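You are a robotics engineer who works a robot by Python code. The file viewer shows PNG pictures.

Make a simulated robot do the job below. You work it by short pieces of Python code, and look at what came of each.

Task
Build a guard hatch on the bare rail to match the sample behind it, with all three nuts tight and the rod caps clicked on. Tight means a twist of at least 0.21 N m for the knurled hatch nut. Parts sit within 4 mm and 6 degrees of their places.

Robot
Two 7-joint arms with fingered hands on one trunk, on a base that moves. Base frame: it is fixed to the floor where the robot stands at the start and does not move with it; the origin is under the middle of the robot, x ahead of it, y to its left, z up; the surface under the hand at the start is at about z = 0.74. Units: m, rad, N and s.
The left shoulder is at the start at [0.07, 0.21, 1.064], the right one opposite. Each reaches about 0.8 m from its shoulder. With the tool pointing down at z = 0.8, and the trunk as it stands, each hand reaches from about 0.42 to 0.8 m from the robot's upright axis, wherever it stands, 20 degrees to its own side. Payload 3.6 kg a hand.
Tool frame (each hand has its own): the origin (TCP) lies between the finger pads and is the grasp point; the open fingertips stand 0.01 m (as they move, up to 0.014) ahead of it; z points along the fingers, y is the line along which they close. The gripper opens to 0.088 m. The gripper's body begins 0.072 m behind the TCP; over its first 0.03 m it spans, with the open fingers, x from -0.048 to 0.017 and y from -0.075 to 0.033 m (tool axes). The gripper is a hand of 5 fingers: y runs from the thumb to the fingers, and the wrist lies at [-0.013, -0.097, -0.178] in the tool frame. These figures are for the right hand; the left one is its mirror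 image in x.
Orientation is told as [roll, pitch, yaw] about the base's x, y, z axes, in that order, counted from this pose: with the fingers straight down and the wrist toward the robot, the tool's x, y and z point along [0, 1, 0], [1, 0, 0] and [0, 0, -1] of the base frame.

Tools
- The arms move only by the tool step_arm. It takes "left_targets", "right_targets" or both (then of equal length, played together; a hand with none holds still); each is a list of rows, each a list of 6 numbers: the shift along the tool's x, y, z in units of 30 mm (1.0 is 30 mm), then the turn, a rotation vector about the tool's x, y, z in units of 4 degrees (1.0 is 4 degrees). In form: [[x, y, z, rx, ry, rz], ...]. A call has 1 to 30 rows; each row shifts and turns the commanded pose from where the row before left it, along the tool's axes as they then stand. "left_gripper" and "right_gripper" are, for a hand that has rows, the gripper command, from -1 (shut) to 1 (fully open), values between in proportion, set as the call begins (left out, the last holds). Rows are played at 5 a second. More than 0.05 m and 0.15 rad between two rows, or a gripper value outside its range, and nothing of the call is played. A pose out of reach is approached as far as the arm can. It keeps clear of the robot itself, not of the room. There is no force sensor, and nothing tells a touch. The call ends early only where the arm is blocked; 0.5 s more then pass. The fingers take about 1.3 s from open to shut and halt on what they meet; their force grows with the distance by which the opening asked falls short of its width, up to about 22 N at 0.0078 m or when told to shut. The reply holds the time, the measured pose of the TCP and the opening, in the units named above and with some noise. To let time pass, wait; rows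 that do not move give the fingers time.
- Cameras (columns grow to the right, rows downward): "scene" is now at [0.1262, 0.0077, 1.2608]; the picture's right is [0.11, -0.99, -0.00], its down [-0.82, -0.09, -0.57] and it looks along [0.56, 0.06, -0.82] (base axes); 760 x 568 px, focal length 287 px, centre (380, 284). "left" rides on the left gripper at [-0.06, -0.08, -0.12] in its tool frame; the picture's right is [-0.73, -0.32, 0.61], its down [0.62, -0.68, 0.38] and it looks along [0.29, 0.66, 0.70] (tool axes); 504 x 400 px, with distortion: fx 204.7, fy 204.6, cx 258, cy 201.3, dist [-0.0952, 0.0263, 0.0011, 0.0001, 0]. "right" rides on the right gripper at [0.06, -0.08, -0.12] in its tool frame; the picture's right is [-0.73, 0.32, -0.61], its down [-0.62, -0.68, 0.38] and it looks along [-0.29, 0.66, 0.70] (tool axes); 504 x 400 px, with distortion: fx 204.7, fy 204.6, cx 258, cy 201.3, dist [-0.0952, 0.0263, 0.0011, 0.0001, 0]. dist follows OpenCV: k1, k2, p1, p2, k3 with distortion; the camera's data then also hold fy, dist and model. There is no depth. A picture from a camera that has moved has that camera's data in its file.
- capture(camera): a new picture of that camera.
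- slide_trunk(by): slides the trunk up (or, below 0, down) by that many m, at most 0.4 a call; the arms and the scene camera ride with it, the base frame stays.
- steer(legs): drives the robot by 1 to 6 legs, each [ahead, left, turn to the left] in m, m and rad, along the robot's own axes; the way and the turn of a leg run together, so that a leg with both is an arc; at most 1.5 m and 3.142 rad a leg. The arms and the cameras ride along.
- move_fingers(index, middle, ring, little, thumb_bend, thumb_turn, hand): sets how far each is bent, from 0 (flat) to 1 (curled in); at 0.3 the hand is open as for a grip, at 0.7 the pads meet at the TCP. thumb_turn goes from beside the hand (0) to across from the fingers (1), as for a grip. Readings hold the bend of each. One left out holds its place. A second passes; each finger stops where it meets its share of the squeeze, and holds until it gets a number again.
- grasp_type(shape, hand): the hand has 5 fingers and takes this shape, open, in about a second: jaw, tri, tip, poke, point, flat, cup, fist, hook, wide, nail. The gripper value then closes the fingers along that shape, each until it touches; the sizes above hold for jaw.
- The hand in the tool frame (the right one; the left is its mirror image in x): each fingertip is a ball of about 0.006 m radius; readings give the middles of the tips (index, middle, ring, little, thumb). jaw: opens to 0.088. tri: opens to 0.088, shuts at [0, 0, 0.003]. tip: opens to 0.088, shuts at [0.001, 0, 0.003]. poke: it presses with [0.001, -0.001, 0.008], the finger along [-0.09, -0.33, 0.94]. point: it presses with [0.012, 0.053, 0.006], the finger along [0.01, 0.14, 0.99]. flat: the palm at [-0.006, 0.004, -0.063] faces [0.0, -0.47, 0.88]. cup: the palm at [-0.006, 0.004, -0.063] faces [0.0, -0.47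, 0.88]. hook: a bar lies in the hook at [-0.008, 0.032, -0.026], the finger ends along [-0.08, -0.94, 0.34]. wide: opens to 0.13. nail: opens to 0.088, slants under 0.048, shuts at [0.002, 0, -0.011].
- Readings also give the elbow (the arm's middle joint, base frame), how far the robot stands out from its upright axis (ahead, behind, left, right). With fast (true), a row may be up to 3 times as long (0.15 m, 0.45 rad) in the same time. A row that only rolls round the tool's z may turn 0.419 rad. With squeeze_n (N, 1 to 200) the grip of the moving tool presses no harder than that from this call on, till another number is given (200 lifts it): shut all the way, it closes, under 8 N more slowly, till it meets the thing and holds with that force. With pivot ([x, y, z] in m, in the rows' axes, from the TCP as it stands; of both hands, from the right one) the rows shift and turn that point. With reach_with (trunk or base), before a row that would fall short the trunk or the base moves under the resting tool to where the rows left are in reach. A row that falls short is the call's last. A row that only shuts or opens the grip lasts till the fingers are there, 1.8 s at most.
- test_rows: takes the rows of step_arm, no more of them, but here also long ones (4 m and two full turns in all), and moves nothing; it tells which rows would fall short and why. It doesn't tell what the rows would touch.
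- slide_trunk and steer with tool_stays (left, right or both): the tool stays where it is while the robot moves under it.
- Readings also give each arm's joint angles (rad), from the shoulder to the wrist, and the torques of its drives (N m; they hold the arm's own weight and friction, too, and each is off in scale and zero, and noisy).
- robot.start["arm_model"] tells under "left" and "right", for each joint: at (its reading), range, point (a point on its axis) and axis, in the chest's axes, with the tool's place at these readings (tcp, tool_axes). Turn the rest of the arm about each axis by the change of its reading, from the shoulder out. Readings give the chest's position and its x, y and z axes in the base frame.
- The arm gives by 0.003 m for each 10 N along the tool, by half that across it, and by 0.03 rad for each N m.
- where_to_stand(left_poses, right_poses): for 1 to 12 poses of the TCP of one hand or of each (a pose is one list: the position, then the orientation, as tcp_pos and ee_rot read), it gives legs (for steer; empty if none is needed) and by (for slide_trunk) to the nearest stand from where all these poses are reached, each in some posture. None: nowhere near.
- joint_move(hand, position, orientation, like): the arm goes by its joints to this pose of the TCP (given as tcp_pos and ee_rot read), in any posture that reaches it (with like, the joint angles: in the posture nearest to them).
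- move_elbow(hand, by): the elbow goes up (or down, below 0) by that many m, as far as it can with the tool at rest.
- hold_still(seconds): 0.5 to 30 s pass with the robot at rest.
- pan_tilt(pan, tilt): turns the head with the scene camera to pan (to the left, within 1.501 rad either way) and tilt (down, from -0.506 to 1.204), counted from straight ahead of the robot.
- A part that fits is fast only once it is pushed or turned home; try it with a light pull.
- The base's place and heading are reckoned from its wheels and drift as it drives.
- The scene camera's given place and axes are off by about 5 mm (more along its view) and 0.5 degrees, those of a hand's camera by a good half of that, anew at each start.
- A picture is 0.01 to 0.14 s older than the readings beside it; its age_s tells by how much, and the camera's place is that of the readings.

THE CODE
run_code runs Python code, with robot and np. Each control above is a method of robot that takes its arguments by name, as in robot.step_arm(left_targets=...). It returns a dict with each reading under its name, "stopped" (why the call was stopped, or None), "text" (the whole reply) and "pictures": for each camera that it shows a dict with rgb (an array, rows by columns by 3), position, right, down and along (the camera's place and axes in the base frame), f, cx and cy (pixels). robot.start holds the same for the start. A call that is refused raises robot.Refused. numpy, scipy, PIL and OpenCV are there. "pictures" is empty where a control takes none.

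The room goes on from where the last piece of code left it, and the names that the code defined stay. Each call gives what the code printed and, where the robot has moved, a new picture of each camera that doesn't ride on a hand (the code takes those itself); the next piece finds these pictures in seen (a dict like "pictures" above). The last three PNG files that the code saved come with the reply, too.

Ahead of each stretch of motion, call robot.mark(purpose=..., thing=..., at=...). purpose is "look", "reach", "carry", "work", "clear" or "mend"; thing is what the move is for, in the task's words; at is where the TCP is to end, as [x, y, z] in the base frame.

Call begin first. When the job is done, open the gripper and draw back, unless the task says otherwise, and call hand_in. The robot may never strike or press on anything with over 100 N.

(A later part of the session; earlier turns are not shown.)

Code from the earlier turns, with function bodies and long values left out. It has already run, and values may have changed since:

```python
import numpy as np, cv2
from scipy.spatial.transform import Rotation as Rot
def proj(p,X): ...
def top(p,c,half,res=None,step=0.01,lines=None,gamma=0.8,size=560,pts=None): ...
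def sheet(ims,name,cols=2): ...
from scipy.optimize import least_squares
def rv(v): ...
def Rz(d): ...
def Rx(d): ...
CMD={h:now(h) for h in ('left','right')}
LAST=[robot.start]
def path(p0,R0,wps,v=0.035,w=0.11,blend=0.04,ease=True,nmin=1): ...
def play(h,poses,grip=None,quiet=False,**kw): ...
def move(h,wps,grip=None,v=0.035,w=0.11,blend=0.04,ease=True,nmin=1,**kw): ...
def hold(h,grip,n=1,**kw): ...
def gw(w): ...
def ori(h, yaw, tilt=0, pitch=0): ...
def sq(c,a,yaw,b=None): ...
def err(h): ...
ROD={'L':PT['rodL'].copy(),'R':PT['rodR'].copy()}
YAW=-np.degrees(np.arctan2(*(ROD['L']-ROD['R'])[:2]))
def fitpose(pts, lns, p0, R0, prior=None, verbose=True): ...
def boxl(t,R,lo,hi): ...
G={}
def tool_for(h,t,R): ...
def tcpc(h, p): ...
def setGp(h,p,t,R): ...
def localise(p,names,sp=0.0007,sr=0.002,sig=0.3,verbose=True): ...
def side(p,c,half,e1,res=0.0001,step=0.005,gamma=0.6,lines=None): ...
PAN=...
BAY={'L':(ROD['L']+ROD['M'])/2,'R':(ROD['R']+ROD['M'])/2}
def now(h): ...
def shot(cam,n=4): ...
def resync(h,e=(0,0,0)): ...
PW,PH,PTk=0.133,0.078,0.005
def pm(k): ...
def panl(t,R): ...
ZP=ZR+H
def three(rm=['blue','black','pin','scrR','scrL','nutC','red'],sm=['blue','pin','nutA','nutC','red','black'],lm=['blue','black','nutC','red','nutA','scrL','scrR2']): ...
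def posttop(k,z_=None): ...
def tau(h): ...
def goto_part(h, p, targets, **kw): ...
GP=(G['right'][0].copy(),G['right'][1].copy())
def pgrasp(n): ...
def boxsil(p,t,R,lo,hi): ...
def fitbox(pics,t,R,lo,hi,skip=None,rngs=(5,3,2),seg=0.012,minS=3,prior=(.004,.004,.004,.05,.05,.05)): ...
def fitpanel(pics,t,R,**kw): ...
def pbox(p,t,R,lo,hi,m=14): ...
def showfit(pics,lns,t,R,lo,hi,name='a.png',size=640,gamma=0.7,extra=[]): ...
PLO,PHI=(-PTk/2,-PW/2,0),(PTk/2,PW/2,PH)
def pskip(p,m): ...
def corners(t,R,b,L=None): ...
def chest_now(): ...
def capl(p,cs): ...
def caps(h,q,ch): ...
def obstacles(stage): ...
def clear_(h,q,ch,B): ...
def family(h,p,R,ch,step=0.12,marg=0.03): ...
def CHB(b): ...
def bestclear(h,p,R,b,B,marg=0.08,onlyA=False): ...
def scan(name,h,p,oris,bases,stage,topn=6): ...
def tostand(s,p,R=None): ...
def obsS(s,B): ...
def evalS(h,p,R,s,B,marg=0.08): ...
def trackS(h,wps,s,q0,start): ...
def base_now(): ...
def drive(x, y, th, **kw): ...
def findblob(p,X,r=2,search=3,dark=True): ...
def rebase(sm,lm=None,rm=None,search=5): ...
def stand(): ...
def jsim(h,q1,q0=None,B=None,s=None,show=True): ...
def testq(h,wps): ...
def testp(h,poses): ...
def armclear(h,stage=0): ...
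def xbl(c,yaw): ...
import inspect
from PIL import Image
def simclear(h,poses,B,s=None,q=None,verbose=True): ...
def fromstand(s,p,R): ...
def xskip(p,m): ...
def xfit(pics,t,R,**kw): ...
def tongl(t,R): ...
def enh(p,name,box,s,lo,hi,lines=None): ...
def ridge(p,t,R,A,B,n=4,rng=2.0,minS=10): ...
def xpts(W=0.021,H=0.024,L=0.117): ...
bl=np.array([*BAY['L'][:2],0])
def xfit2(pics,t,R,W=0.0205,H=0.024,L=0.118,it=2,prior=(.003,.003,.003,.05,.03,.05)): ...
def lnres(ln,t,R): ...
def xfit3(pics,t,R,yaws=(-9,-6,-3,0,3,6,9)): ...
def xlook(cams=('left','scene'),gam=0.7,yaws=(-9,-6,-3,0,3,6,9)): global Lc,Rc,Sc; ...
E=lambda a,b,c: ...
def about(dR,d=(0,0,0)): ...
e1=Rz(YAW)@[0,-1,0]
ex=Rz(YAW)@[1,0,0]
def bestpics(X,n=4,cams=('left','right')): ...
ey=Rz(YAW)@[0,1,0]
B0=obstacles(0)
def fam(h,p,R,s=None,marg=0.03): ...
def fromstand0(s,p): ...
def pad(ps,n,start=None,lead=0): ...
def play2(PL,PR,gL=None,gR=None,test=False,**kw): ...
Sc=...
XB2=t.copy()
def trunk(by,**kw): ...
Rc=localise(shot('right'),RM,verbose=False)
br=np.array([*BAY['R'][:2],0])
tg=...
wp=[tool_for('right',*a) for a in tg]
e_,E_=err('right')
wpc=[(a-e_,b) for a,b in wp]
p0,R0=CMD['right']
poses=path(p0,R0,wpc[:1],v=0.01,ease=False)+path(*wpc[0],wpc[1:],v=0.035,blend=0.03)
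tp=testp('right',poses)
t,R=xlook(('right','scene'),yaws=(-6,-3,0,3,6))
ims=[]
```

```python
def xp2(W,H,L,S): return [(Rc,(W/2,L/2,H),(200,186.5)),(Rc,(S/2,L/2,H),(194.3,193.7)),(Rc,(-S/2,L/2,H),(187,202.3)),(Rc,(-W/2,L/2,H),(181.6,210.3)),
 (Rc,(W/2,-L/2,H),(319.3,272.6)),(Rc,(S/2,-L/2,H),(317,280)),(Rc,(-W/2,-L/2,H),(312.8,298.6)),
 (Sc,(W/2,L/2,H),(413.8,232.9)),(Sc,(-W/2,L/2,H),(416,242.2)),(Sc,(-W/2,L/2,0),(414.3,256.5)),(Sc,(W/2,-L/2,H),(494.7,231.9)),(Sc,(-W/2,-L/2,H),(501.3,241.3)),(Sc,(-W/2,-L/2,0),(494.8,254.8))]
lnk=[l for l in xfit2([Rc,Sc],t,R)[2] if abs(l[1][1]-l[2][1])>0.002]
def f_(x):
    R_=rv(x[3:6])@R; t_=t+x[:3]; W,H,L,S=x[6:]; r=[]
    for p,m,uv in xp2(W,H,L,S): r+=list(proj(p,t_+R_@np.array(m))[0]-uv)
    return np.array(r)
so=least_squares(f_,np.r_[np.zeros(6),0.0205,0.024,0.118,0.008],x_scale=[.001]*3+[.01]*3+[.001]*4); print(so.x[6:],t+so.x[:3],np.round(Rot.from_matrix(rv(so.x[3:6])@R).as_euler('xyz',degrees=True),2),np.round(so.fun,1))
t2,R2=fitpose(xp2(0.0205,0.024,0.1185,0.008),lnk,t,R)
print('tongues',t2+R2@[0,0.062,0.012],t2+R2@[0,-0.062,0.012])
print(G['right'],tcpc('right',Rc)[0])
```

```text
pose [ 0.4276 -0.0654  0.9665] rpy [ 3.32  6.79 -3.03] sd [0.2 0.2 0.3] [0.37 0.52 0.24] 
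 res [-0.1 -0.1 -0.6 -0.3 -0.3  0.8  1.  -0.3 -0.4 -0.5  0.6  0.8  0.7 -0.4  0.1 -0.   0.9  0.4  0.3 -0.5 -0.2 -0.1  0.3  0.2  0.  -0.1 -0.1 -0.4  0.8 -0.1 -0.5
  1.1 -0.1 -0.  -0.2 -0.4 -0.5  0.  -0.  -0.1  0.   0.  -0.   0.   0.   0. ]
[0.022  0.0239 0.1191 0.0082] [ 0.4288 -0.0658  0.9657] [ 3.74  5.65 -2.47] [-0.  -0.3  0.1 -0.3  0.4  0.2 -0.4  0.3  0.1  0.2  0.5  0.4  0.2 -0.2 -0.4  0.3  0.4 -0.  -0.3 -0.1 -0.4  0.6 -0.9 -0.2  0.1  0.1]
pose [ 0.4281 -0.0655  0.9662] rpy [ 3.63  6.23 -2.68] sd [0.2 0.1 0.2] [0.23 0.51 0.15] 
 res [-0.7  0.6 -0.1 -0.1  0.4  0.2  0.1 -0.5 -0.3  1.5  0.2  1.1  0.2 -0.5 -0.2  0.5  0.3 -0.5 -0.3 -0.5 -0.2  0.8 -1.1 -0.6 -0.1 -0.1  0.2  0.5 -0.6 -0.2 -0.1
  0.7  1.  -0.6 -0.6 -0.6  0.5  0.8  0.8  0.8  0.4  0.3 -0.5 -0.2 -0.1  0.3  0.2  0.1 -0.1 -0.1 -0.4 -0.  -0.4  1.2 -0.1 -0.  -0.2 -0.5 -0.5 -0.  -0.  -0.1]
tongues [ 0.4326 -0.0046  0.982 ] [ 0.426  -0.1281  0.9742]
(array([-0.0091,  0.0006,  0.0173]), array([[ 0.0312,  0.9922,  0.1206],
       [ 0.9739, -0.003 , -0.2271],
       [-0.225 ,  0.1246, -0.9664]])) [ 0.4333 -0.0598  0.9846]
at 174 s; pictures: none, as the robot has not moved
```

```python
XL2,XH2=(-.0109,-.0595,0),(.0109,.0595,.024)
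xfit2.__defaults__=(0.0218,0.024,0.119,2,(.003,.003,.003,.05,.03,.05))
setGp('right',Rc,np.array([0.4286,-0.0657,0.9659]),E(3.7,5.8,-2.5))
RY=Rz(YAW)
goto_part('right',Rc,[(br+[0,0.0018,ZP+0.008],RY@Rx(3.7)),(br+[0,0.0018,ZP+0.0005],RY@Rx(3.7))],v=0.005,w=0.04,blend=0.002)
def ends(t,R,b):
    for sg,n in ((1,'left'),(-1,'right')):
        a=RY.T@(t+R@[0,sg*0.062,0.007]-b); c=RY.T@(t+R@[0,sg*0.0595,0]-b)
        print(n,'tongue dx %.1f z %.1f | corner gap %.1f z %.1f'%(a[0]*1000,(a[2]-ZP)*1000,(0.06-sg*c[1])*1000,(c[2]-ZP)*1000))
t,R=xlook(('right','scene'),yaws=(-3,0,3)); ends(t,R,br)
```

```text
right t=175.5 stop: None p [ 0.4346 -0.056   0.9689] err mm [-1.2  4.2  1.7] rot err deg [-0.02  0.07 -0.06] w 0.0171 bend [0.63, 0.63, 1.0, 1.0, 0.6, 1.0]
    q [-0.489, 2.374, 0.756, 2.251, 1.674, -0.942, 1.393] tau [12.01, 4.84, 6.93, -1.8, -0.6, 0.49, 0.11] elbow [0.2017, -0.3159, 1.2369] chest z 1.04
part [ 0.4318 -0.0632  0.9506] [ 3.54  0.01 -2.56]
fit [ 0.4315 -0.0634  0.9499] [ 3.5   1.36 -2.85] score 39.9 of 44 [-0.2 -0.  -0.  -0.3 -0.   0.1  0.2  0.5  0.6 -0.  -0.1 -0.1 -0.4 -0.2 -0.3  0.2 -0.2 -0.1  0.1  0.2  0.3 -0.3 -0.2 -0.1  0.   0.  -0.2  0.   0.1  0.1  0.2
  0.1 -0.4 -0.2 -0.1  1.3  0.1  0.2 -0.1  0.  -0.  -0.3  0.1 -0.1]
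[[0.0076, 0.0128, 0.0034], [-0.0086, 0.0131, 0.0043], [-0.0207, -0.0045, -0.0548], [-0.0311, -0.0055, -0.0585], [-0.0001, -0.0169, 0.002]] [0.63, 0.63, 1.0, 1.0, 0.6, 1.0]
left tongue dx 1.4 z 10.6 | corner gap -1.5 z 3.5
right tongue dx 0.5 z 3.1 | corner gap 2.7 z -3.8
at 176 s; pictures: scene, a.png
```

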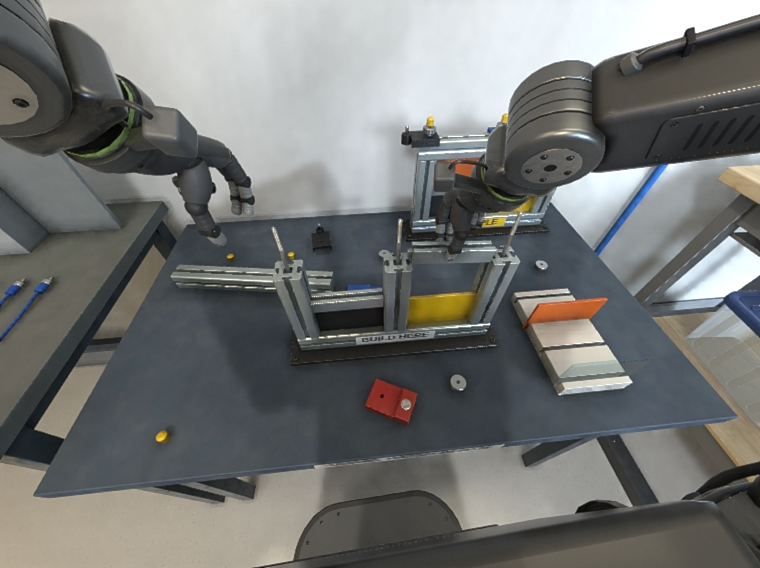

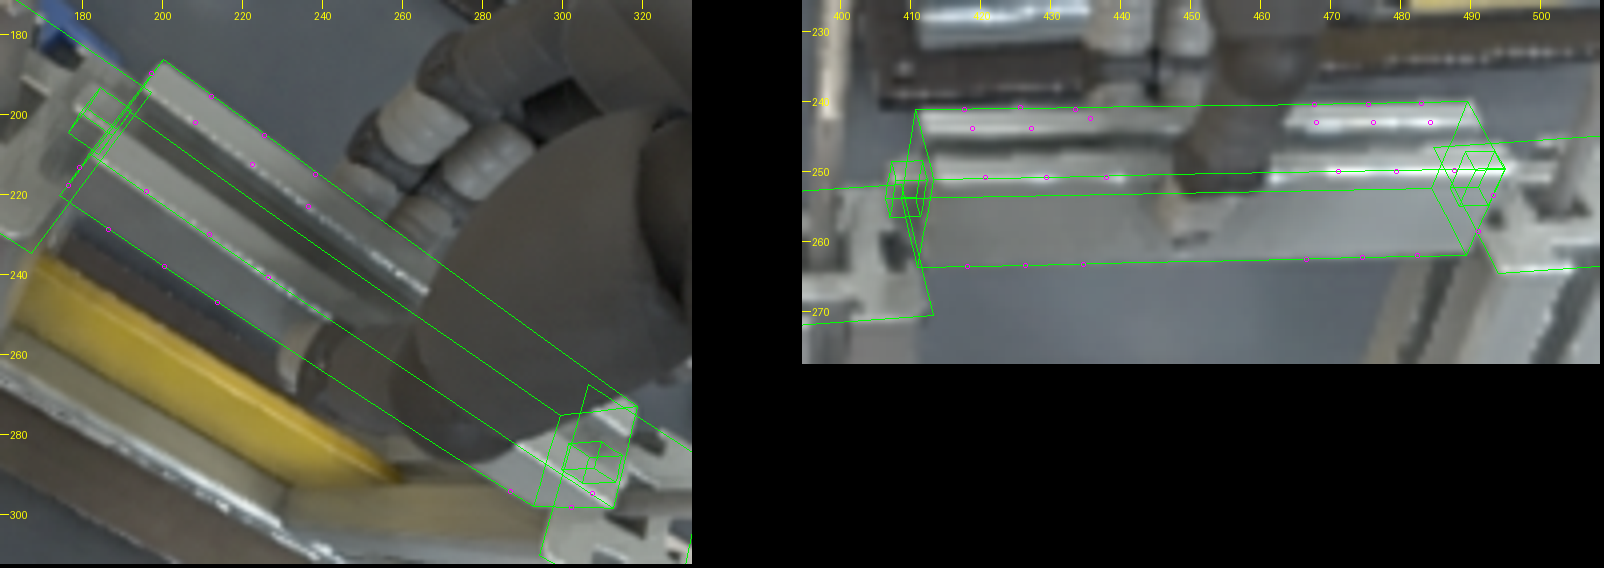

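```python
setGp('right',Rc,t,R)
goto_part('right',Rc,[(br+[0,-0.0003,ZP],RY@Rx(3.3)),(br+[0,-0.0002,ZP-0.0045],RY@Rx(0))],v=0.003,w=0.03,blend=0.001)
t,R=xlook(('right','scene'),yaws=(-3,0,3)); ends(t,R,br)
enh(Rc,'b.png',(160,178,222,232),14,50,170)
```

```text
right t=176.9 stop: None p [ 0.433  -0.0585  0.9639] err mm [-1.4  2.8  1.5] rot err deg [0.21 0.02 0.12] w 0.017 bend [0.64, 0.63, 1.0, 1.0, 0.6, 1.0]
    q [-0.524, 2.379, 0.798, 2.274, 1.607, -1.004, 1.428] tau [11.66, 3.53, 7.23, -2.54, -0.44, 0.16, 0.02] elbow [0.2104, -0.3157, 1.2349] chest z 1.0398
part [ 0.4306 -0.0667  0.9447] [ 0.3  -0.03 -2.41]
fit [ 0.4304 -0.0664  0.9452] [ 0.86 -0.88 -1.49] score 36.4 of 41 [-0.   0.2 -0.1 -0.4 -0.1  0.2  0.1  0.4  0.7 -0.  -0.   0.1 -0.7 -0.3 -0.3  0.1  0.2  0.1 -0.  -0.1 -0.  -0.2 -0.  -0.1 -0.2  0.  -0.  -0.  -0.3 -0.3 -0.1
  0.1  0.5  0.5  0.3  0.1  0.   0.1 -0.5 -0.3 -0.3]
[[0.0076, 0.0128, 0.0034], [-0.0077, 0.0133, 0.0027], [-0.0207, -0.0045, -0.0548], [-0.0311, -0.0055, -0.0585], [-0.0001, -0.0169, 0.002]] [0.64, 0.63, 1.0, 1.0, 0.6, 1.0]
left tongue dx -1.4 z 3.2 | corner gap 1.4 z -3.9
right tongue dx 0.8 z 1.3 | corner gap -0.4 z -5.7
at 177 s; pictures: scene, a.png, b.png
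```

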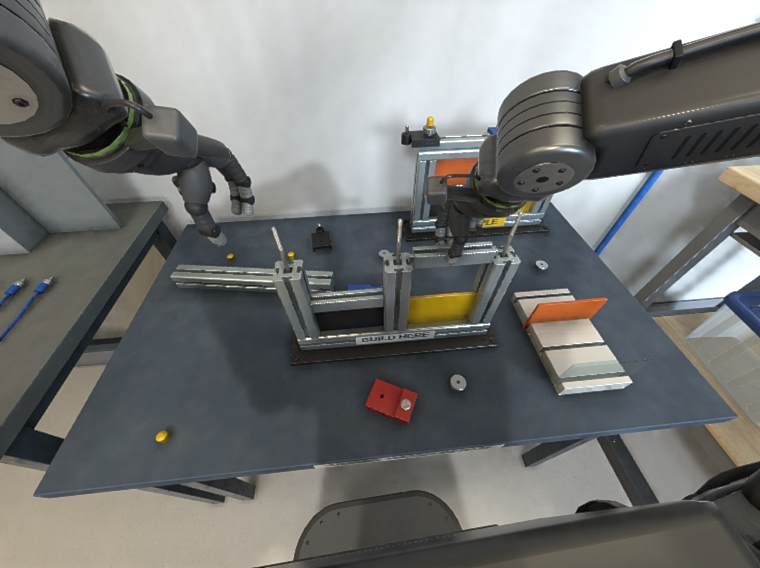

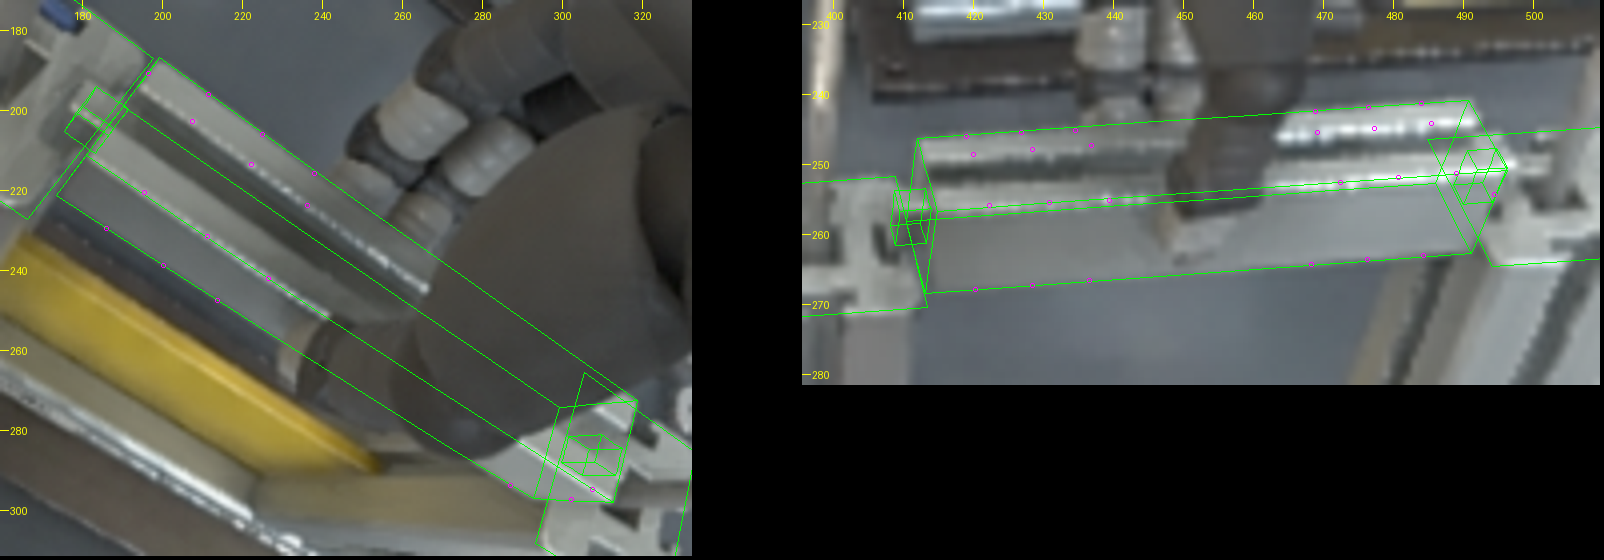

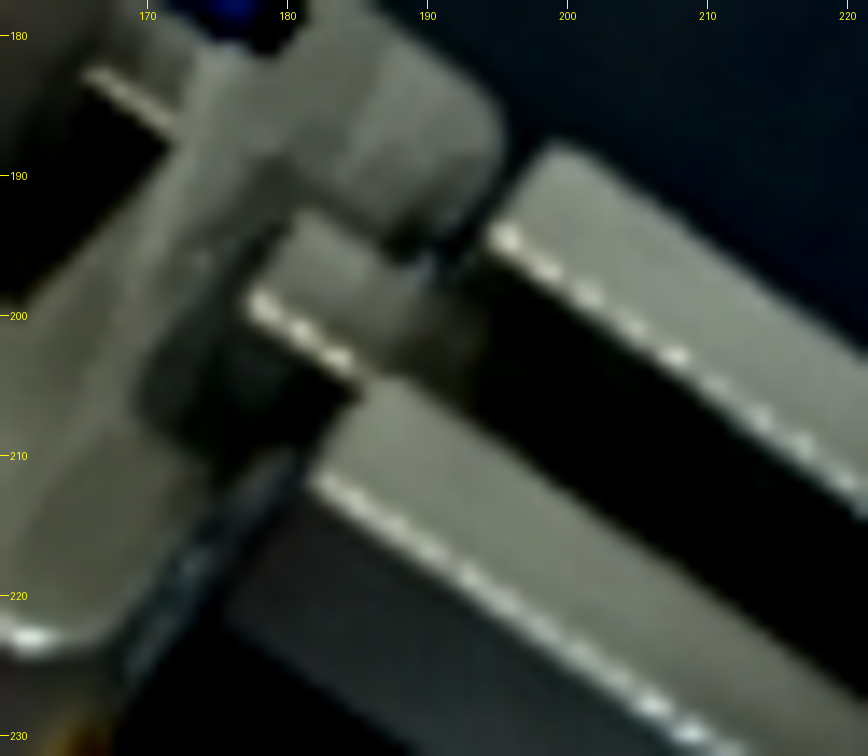

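```python
setGp('right',Rc,t,E(0.7,-0.3,-1.65))
goto_part('right',Rc,[(br+[0,-0.0002,ZP-0.005],RY@Rx(0.5)),(br+[0,-0.0002,ZP-0.014],RY)],v=0.003,w=0.02,blend=0.001)
t,R=xlook(('right','scene'),yaws=(-3,0,3)); ends(t,R,br)
```

```text
right t=178.4 stop: None p [ 0.4343 -0.0568  0.9545] err mm [-0.6  3.7  1.4] rot err deg [-0.15  0.01 -0.15] w 0.017 bend [0.64, 0.63, 1.0, 1.0, 0.6, 1.0]
    q [-0.552, 2.398, 0.803, 2.278, 1.578, -1.016, 1.475] tau [12.38, 3.93, 6.97, -2.22, -0.42, 0.13, -0.01] elbow [0.2156, -0.3113, 1.2334] chest z 1.0396
part [ 0.4306 -0.0649  0.9365] [-0.28  0.   -2.7 ]
fit [ 0.4306 -0.0652  0.9363] [ 0.16 -0.22 -2.26] score 35.3 of 40 [-0.   0.2 -0.1 -0.4 -0.   0.2  0.2  0.5  0.6 -0.1 -0.   0.  -0.7 -0.3 -0.3  0.1  0.2  0.   0.2 -0.2 -0.3  0.  -0.1 -0.2 -0.2 -0.1  0.1 -0.1 -0.2 -0.3 -0.2
  0.5  0.5  0.4  0.1 -0.   0.1 -0.5 -0.3 -0.2]
[[0.0076, 0.0128, 0.0034], [-0.0077, 0.0133, 0.0027], [-0.0207, -0.0045, -0.0548], [-0.0311, -0.0055, -0.0585], [-0.0001, -0.0169, 0.002]] [0.64, 0.63, 1.0, 1.0, 0.6, 1.0]
left tongue dx -0.4 z -6.6 | corner gap 0.2 z -13.6
right tongue dx 0.1 z -6.9 | corner gap 0.8 z -13.9
at 178 s; pictures: scene, a.png
```

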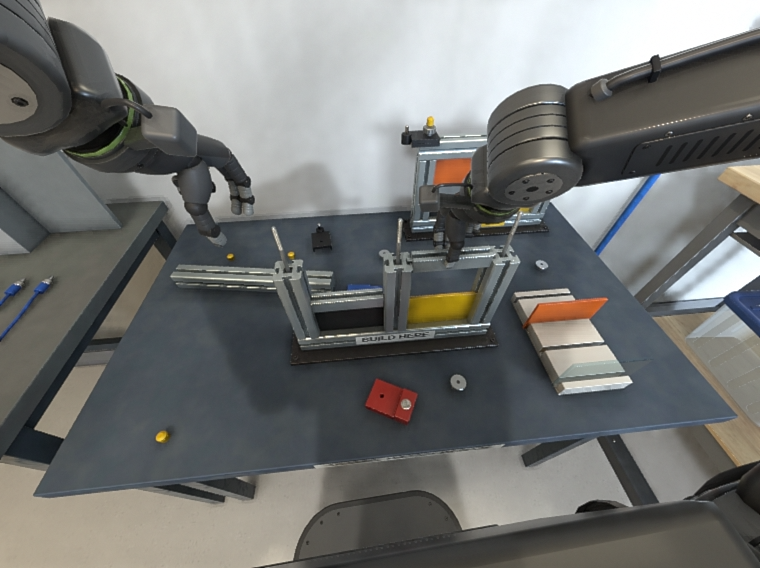

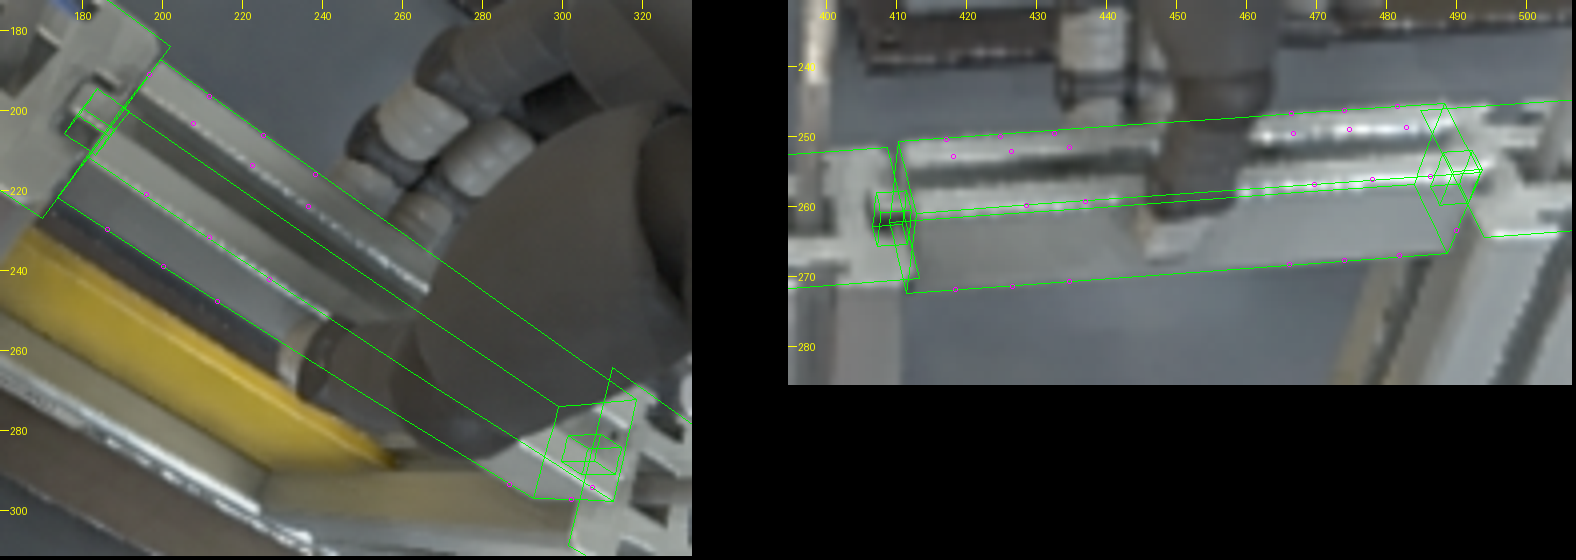

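```python
p0,R0=CMD['right']; dz=0.9363-0.856
poses=path(p0,R0,[(p0-[0,0,dz-0.012],R0)],v=0.015)+[(p0-[0,0,dz-a],R0) for a in (0.008,0.004,0.0,-0.001)]
tp=testp('right',poses); print(tp); q=simclear('right',[(a+err('right')[0],b) for a,b in poses],B0[:6])
if 'every row' in tp:
    play('right',poses)
    t,R=xlook(('right','scene'),yaws=(-2,0,2))
    cF=np.array([*ROD['R'][:2],0.865])+ey*0.0205
    sheet([side(Rc,cF,(0.03,0.035),ex,res=0.0001,step=0.005,gamma=0.6),side(Sc,br+[0,0,0.86]-ex*0.011,(0.07,0.03),e1,res=0.0002,step=0.005)],'b.png',2)
```

```text
every row is in reach
[(0, 0.18, 34, 'palm/rodR'), (0, 0.18, 34, 'palm/rodR'), (0, 0.18, 32, 'palm/postR'), (0, 0.18, 23, 'palm/postR'), (0, 0.18, 19, 'palm/postR'), (0, 0.18, 18, 'palm/postR'), (0, 0.18, 17, 'palm/postR'), (0, 0.18, 17, 'palm/postR'), (0, 0.17, 17, 'palm/postR'), (0, 0.17, 17, 'palm/postR')] 
 q [-0.81  2.39  0.79  2.33  1.24 -1.    1.69]
right t=180.7 stop: None p [ 0.4343 -0.0553  0.8747] err mm [-0.6  5.2  2.9] rot err deg [-0.07  0.01 -0.05] w 0.0163 bend [0.64, 0.63, 1.0, 1.0, 0.61, 1.0]
    q [-0.768, 2.41, 0.754, 2.339, 1.243, -0.972, 1.703] tau [12.03, 3.93, 5.97, -1.3, -0.26, 0.27, 0.11] elbow [0.2541, -0.3076, 1.1982] chest z 1.0397
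part [ 0.4313 -0.0626  0.856 ] [-0.24 -0.01 -2.63]
fit [ 0.4314 -0.0627  0.8556] [ 0.01 -0.66 -2.78] score 35.6 of 42 [-0.1 -0.  -0.4 -0.4 -0.2  0.1  0.1  0.4  0.6  0.1  0.   0.  -0.5 -0.2 -0.1 -0.3 -0.1  0.2 -0.1  0.  -0.1 -0.2 -0.1  0.   0.1  0.1  0.1 -0.1  1.   0.7 -0.3
  0.1  0.2  0.5  0.3  0.8  0.1  0.  -0.2 -0.4 -0.6 -0.1]
[[0.0076, 0.0128, 0.0034], [-0.0077, 0.0133, 0.0027], [-0.0207, -0.0045, -0.0548], [-0.0311, -0.0055, -0.0585], [0.0004, -0.0167, 0.0021]] [0.64, 0.63, 1.0, 1.0, 0.61, 1.0]
at 181 s; pictures: scene, a.png, b.png
```

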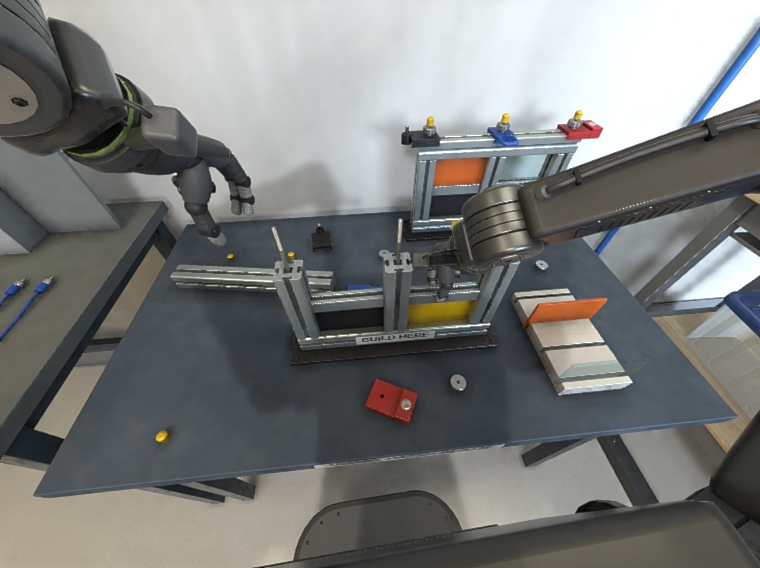

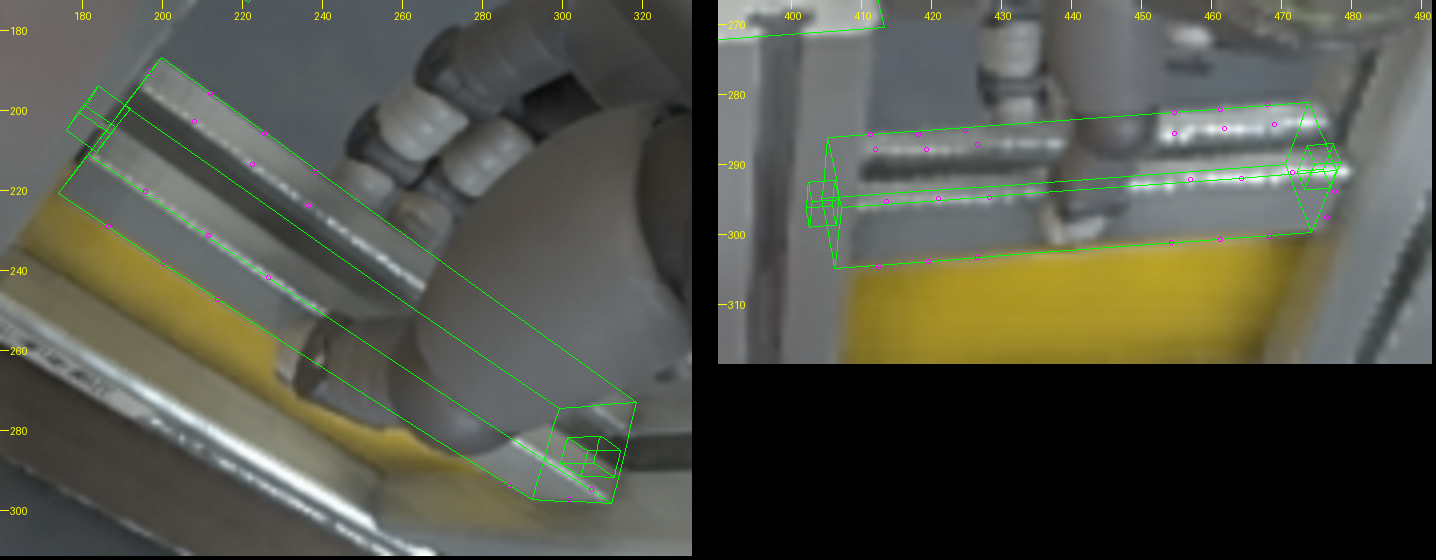

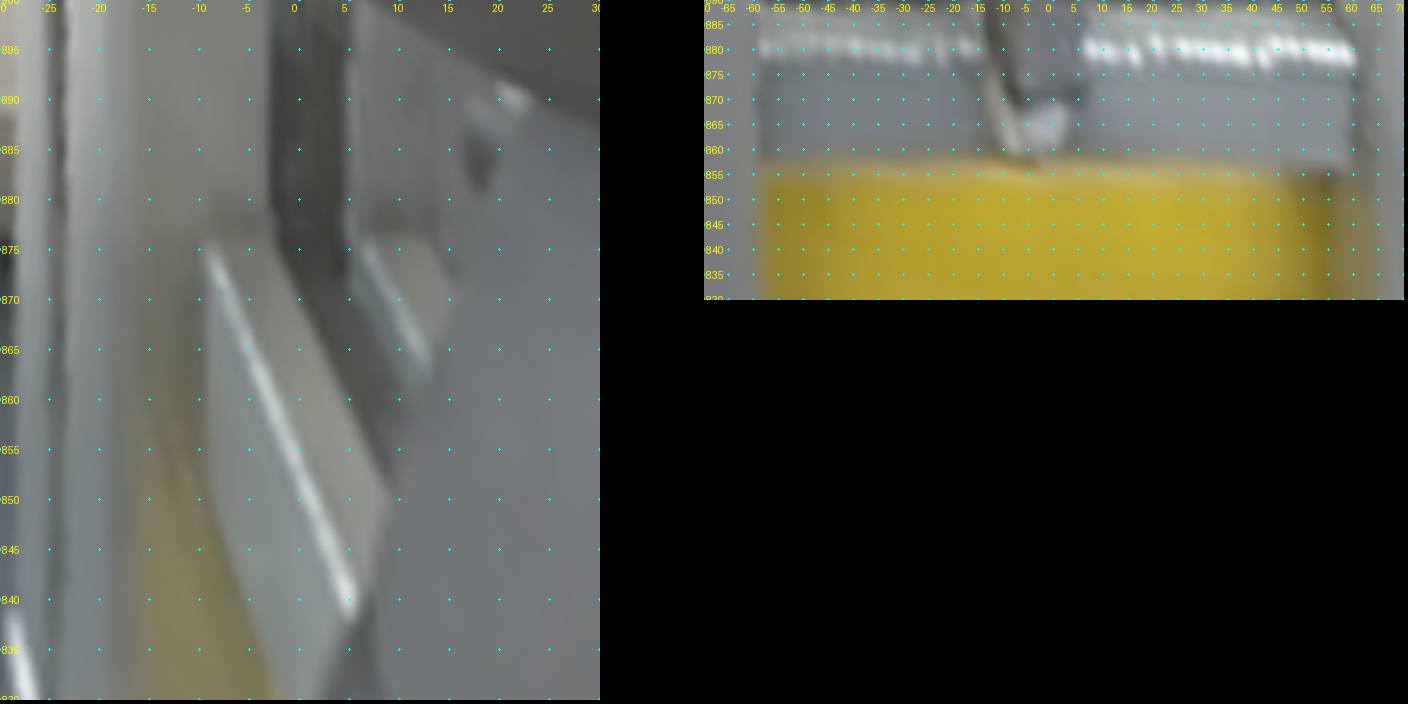

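```python
print(GP,PAN)
Rp=ori('right',YAW,0,0); s=stand()
def rng_(h,p,R,s):
    F=fam(h,p,R,s,0.0); A=[o[1] for o in F if o[0][1]>1.57]; B=[o[1] for o in F if o[0][1]<=1.57]
    return 'A %s B %s'%(max(A) if A else '-',max(B) if B else '-')
for st in [s,(s[0],s[1],s[2],0.03),(s[0],s[1],s[2],0.08),(0,0.15,0,s[3]),(0,0.22,0,s[3])]:
    print(np.round(st,2))
    for n,p in [('clear',PAN['clear']-[0,0,0.014]),('clear up',np.r_[PAN['clear'][:2],1.0]),('orange',PAN['orange']-[0,0,0.014]),('bayR hi',br+[0,0,1.11]),('bayR',br+[0,0,0.938]),('bayL hi',bl+[0,0,1.11]),('bayL',bl+[0,0,0.938])]:
        print('   ',n,rng_('right',p,Rp,st),'| tilt10',rng_('right',p,ori('right',YAW,10,0),st))
```

```text
(array([-0.0049, -0.0066,  0.0645]), array([[-0.1302,  0.9915,  0.0038],
       [ 0.9904,  0.1299,  0.0466],
       [ 0.0457,  0.0098, -0.9989]])) {'black': array([ 0.4697, -0.3171,  0.8255]), 'orange': array([ 0.4095, -0.3145,  0.8255]), 'yellow': array([ 0.3495, -0.312 ,  0.8255]), 'clear': array([ 0.2895, -0.3095,  0.8255])}
[ 0.    0.09 -0.45 -0.02]
    clear A - B - | tilt10 A 0.09 B 0.09
    clear up A 0.11 B - | tilt10 A 0.19 B -
    orange A 0.3 B 0.3 | tilt10 A 0.38 B 0.36
    bayR hi A 0.14 B 0.11 | tilt10 A 0.24 B 0.19
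    bayR A 0.14 B 0.14 | tilt10 A 0.12 B 0.12
    bayL hi A - B 0.2 | tilt10 A - B 0.29
    bayL A - B 0.38 | tilt10 A - B 0.33
[ 0.    0.09 -0.45  0.03]
    clear A 0.05 B 0.05 | tilt10 A 0.15 B 0.15
    clear up A 0.03 B - | tilt10 A 0.11 B -
    orange A 0.35 B 0.35 | tilt10 A 0.43 B 0.43
    bayR hi A 0.21 B 0.22 | tilt10 A 0.31 B 0.27
    bayR A 0.1 B 0.1 | tilt10 A 0.08 B 0.08
    bayL hi A - B 0.3 | tilt10 A - B 0.34
    bayL A - B 0.37 | tilt10 A - B 0.3
[ 0.    0.09 -0.45  0.08]
    clear A 0.14 B 0.14 | tilt10 A 0.24 B 0.24
    clear up A - B - | tilt10 A 0.07 B 0.05
    orange A 0.43 B 0.43 | tilt10 A 0.51 B 0.51
    bayR hi A 0.23 B 0.24 | tilt10 A 0.21 B 0.21
    bayR A 0.1 B 0.1 | tilt10 A 0.09 B 0.09
    bayL hi A - B 0.33 | tilt10 A - B 0.42
    bayL A - B 0.32 | tilt10 A - B 0.31
[ 0.    0.15  0.   -0.02]
    clear A 0.18 B 0.15 | tilt10 A 0.29 B 0.15
    clear up A 0.28 B - | tilt10 A 0.3 B -
    orange A 0.47 B 0.33 | tilt10 A 0.56 B 0.35
    bayR hi A 0.21 B 0.1 | tilt10 A 0.3 B 0.12
    bayR A 0.12 B 0.12 | tilt10 A 0.13 B 0.13
    bayL hi A - B 0.21 | tilt10 A 0.05 B 0.27
    bayL A - B 0.29 | tilt10 A 0.1 B 0.23
[ 0.    0.22  0.   -0.02]
    clear A 0.38 B 0.15 | tilt10 A 0.41 B 0.14
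    clear up A 0.31 B - | tilt10 A 0.32 B -
    orange A 0.7 B 0.35 | tilt10 A 0.76 B 0.38
    bayR hi A 0.26 B 0.03 | tilt10 A 0.35 B 0.04
    bayR A 0.17 B 0.17 | tilt10 A 0.2 B 0.2
    bayL hi A 0.08 B 0.16 | tilt10 A 0.19 B 0.21
    bayL A 0.17 B 0.19 | tilt10 A 0.15 B 0.15
at 181 s; pictures: none, as the robot has not moved
```

```python
S3=(0.0,0.22,0.0,s[3])
Rp=ori('right',YAW,5,0)
gC=PAN['clear']+[0.002,0.002,-0.014]
hv=fromstand(s,*tostand(S3,gC+[0,0,0.10],Rp))
p0,R0=CMD['right']; pu=p0+[0,0,0.003]
poses=[(pu,R0),(pu,R0)]+path(pu,R0,[(pu+[0,0.002,0.185],R0),(np.array([0.38,-0.22,1.07]),hv[1]),hv],v=0.04,blend=0.03)
q=simclear('right',poses,B0[:-2]); tp=testp('right',poses); print(len(poses),tp)
if 'every row' in tp:
    robot.mark(purpose='reach',thing='clear panel',at=[float(a) for a in gC])
    r=play('right',poses,gw(0.04))
    if not r['stopped']:
        drive(0,0.22,0)
        LAST[0]=robot.pan_tilt(pan=-0.42,tilt=0.85)
        pics=rebase(['nutC','red','nutB','scrR','black'],None,['nutC','nutB','scrR'])
        Sc=localise(shot('scene',6),['nutC','red','nutB','scrR','black']); Rc=localise(shot('right'),['nutC','nutB','scrR','scrR2'])
        Image.fromarray(Rc['rgb']).resize((1008,800),Image.LANCZOS).save('a.png')
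```

```text
[(0, 0.18, 13, 'palm/postR'), (0, 0.18, 13, 'palm/postR'), (0, 0.19, 17, 'palm/postR'), (0, 0.2, 31, 'palm/rodR'), (0, 0.21, 35, 'palm/rodR'), (0, 0.2, 54, 'palm/rodR'), (0, 0.19, 80, 'palm/rodR'), (0, 0.2, 83, 'palm/rodR'), (0, 0.19, 79, 'palm/rodR'), (0, 0.17, 86, 'palm/rodR'), (0, 0.12, 104, 'palm/rodR'), (0, 0.03, 123, 'palm/rodR'), (0, 0.03, 136, 'palm/rodR'), (0, 0.19, 154, 'palm/rodR'), (0, 0.26, 179, 'palm/rodR'), (0, 0.29, 192, 'palm/rack'), (0, 0.33, 172, 'palm/rack'), (0, 0.33, 156, 'palm/rack'), (0, 0.32, 147, 'palm/rack'), (0, 0.32, 145, 'palm/rack')] 
 q [ 1.23  2.24 -1.28  2.03  1.97 -0.87 -0.2 ]
20 every row is in reach
right t=185.1 stop: None p [ 0.2877 -0.4362  0.9116] err mm [-1.1  2.5  0.1] rot err deg [ 0.15 -0.22  0.27] w 0.0395 bend [0.52, 0.52, 0.95, 0.97, 0.52, 1.0]
    q [1.229, 2.257, -1.288, 2.04, 1.986, -0.862, -0.213] tau [-2.88, 4.59, 8.92, -0.77, 0.17, 0.79, 0.11] elbow [-0.0873, -0.3738, 1.1045] chest z 1.0389
t 187.1 stop None base [0.0009 0.2221 0.119 ] stands out [0.479, 0.267, 0.493, 0.597]
left [0.4284 0.3437 1.0504] [  0.12   0.05 -14.63]
right [ 0.292  -0.307   0.9113] [ 5.1  -0.19 -2.23]
odo corr [-0.8 -1.7] -0.21 [('nutC', 0.2), ('red', 0.1), ('nutB', 5.9), ('scrR', 0.6), ('black', 7.0), ('nutC', 0.2), ('nutB', 7.7), ('scrR', 0.2)]
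base [ 0.0009  0.222  -0.0943]
loc scene 5 [0.1 0.2 0.3] [-0.04 -0.    0.11] res [0.1 0.1 0.9 1.2 1. ]
loc right 3 [-0.3 -0.3  0.5] [-0.04 -0.06  0.04] res [0.4 0.1 1.4]
at 188 s; pictures: scene, c.png, a.png
```

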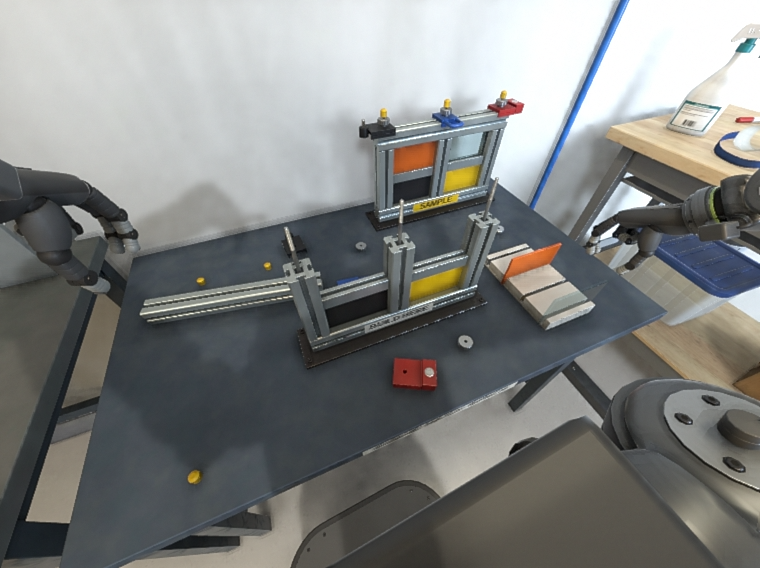

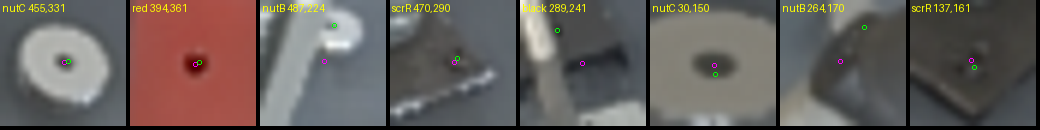

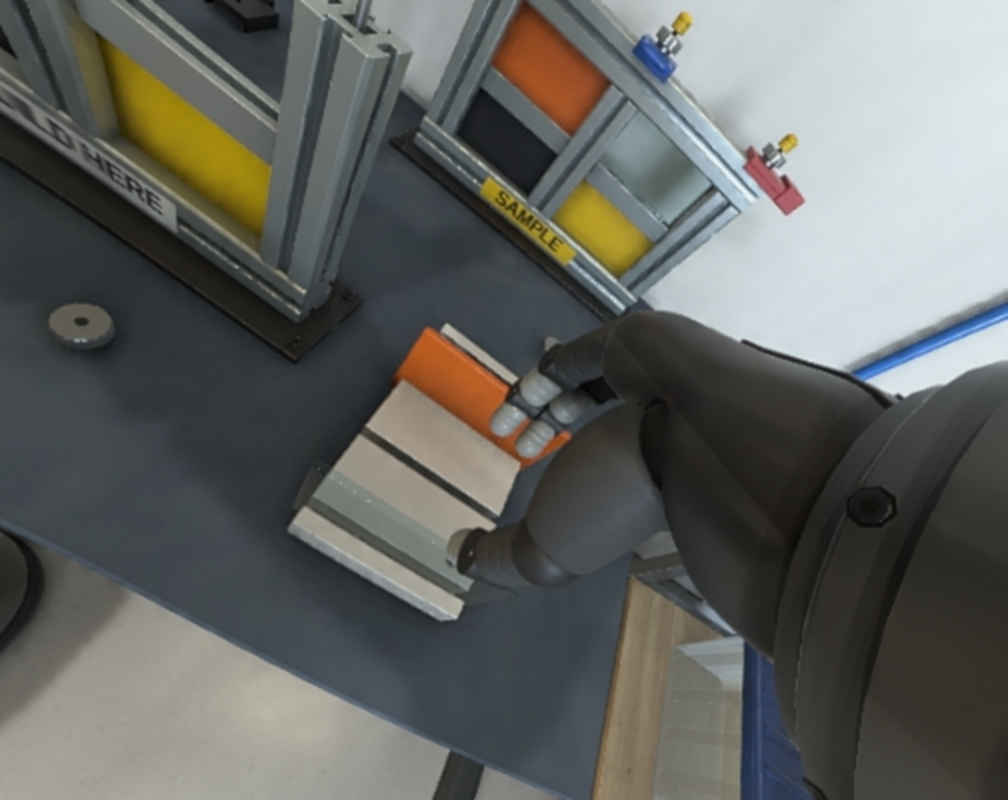

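```python
SM=['nutC','red','nutA','scrR']; RM=['nutC','scrR']
pics=rebase(SM,None,RM,search=3)
Sc=localise(shot('scene',8),SM); Rc=localise(shot('right',8),RM)
tC=PAN['clear']-[0,0,PH]
enh(Rc,'a.png',(135,215,275,320),9,40,200,lines=boxl(tC,RY,PLO,PHI)); enh(Rc,'b.png',(135,215,275,320),9,40,200)
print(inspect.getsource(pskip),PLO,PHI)
```

```text
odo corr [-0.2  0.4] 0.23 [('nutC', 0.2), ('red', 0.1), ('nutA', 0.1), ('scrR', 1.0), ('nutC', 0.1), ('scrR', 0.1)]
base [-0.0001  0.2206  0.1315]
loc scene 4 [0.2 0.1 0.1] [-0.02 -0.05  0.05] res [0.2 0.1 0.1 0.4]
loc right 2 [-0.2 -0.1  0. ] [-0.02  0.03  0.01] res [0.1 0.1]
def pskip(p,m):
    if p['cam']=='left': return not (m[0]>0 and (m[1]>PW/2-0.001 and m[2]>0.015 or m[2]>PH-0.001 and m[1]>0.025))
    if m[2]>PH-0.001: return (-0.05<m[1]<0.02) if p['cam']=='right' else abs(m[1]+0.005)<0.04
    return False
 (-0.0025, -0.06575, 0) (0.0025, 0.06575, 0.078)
at 188 s; pictures: c.png, a.png, b.png
```

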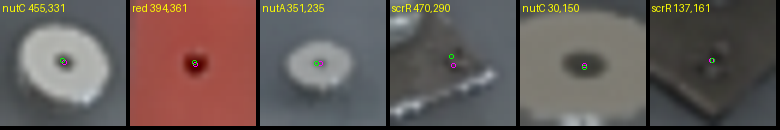

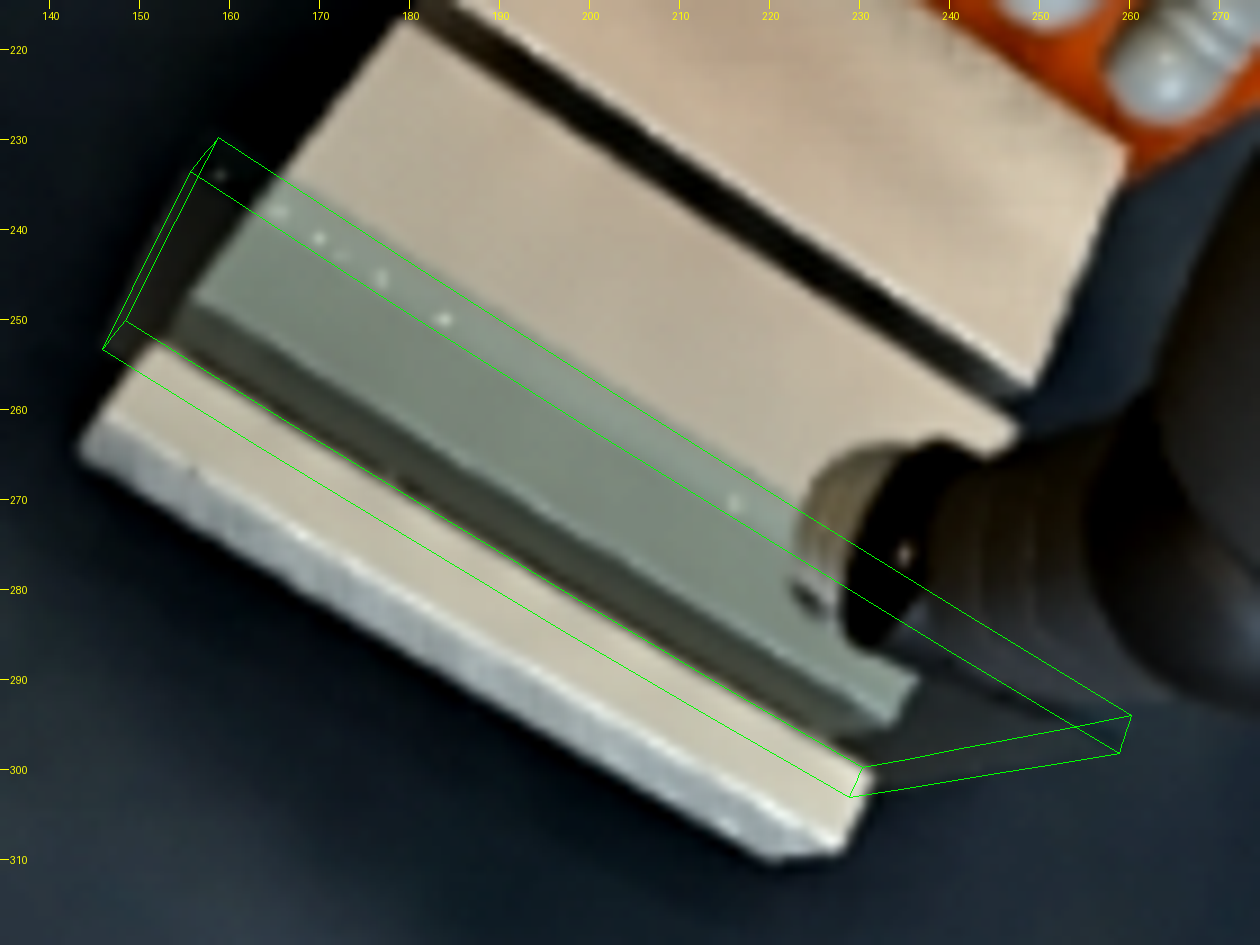

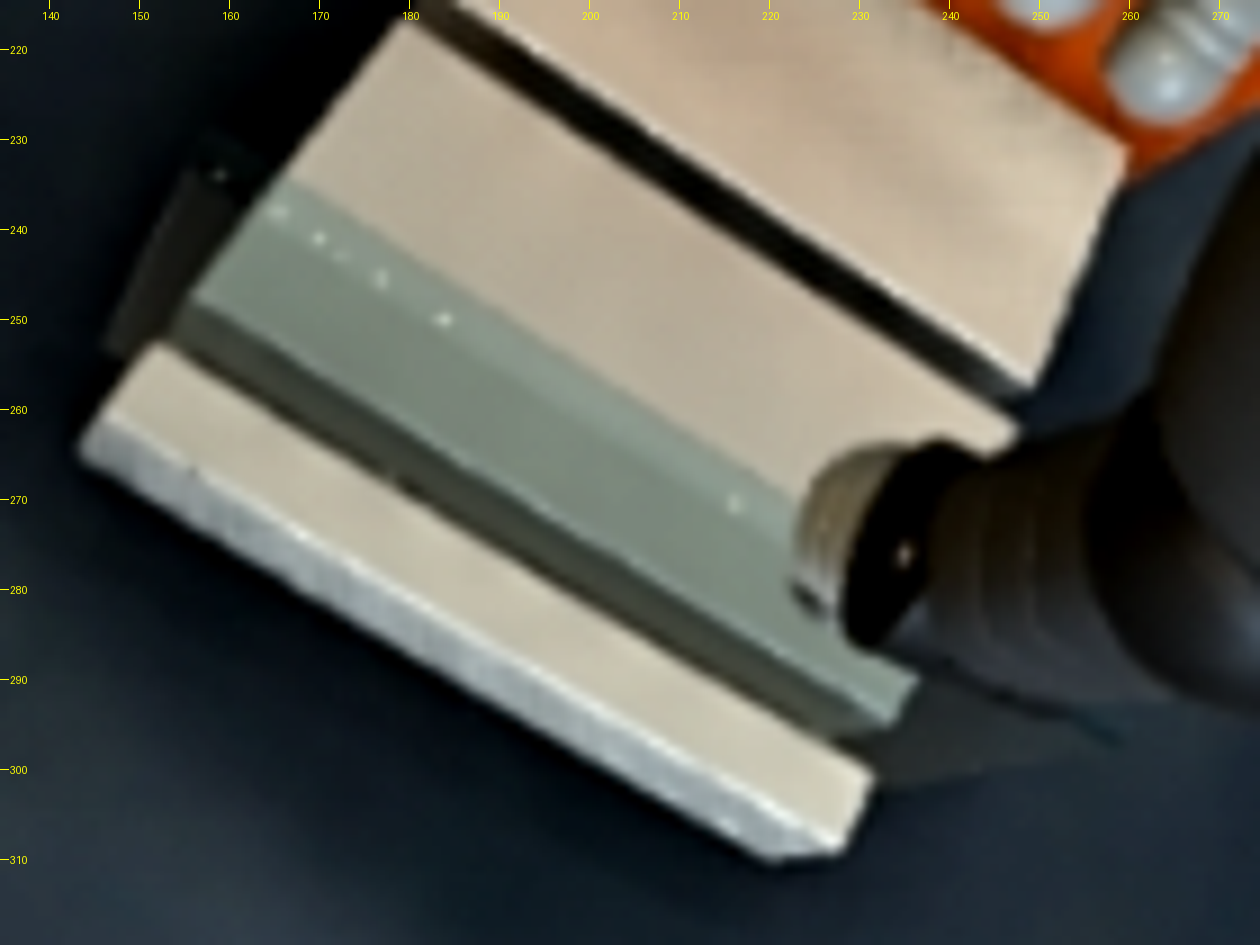

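```python
gC=PAN['clear']+[0.0015,0.001,-0.015]
pt,Rt=tcpc('right',Rc); e_=pt-CMD['right'][0]
move('right',[(gC-e_,Rp)],grip=gw(0.028),v=0.025)
Rc0=localise(shot('right',6),RM); print(tcpc('right',Rc0)[0]-gC)
r=hold('right',-1,squeeze_n=11); print(r['right_fingertips'])
Rc=localise(shot('right',6),RM)
enh(Rc0,'a.png',(130,160,340,340),5,30,200,lines=boxl(tC,RY,PLO,PHI)); enh(Rc,'b.png',(130,160,340,340),5,30,200,lines=boxl(tC,RY,PLO,PHI))
```

```text
right t=189.9 stop: None p [ 0.2911 -0.3084  0.8093] err mm [-1.2  2.7 -0.8] rot err deg [ 0.16 -0.19  0.22] w 0.0287 bend [0.57, 0.57, 0.95, 0.96, 0.57, 1.0]
    q [1.223, 2.178, -1.604, 2.025, 1.883, -0.574, -0.276] tau [-2.22, 4.66, 8.44, -0.29, 0.11, 0.73, 0.06] elbow [-0.0681, -0.2589, 1.0924] chest z 1.0402
loc right 1 [-0.5  0.3 -0.4] [0.01 0.07 0.04] res [0.1]
[-0.0005  0.0005 -0.0016]
right t=191.9 stop: None p [ 0.2913 -0.3085  0.8095] err mm [-1.1  2.7 -0.7] rot err deg [ 0.11 -0.23  0.18] w 0.0001 bend [0.69, 0.71, 0.99, 1.0, 0.67, 1.0]
    q [1.222, 2.178, -1.604, 2.026, 1.881, -0.574, -0.274] tau [-2.45, 5.2, 8.37, 0.12, 0.1, 0.44, 0.08] elbow [-0.0681, -0.2589, 1.0924] chest z 1.0402
[[0.0085, 0.0037, 0.0037], [-0.0073, 0.0037, 0.0035], [-0.0205, -0.0056, -0.0507], [-0.0302, -0.0058, -0.0563], [-0.0003, -0.0094, 0.002]]
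loc right 1 [-0.5  0.3 -0.4] [0.01 0.07 0.04] res [0.1]
at 192 s; pictures: scene, a.png, b.png
```

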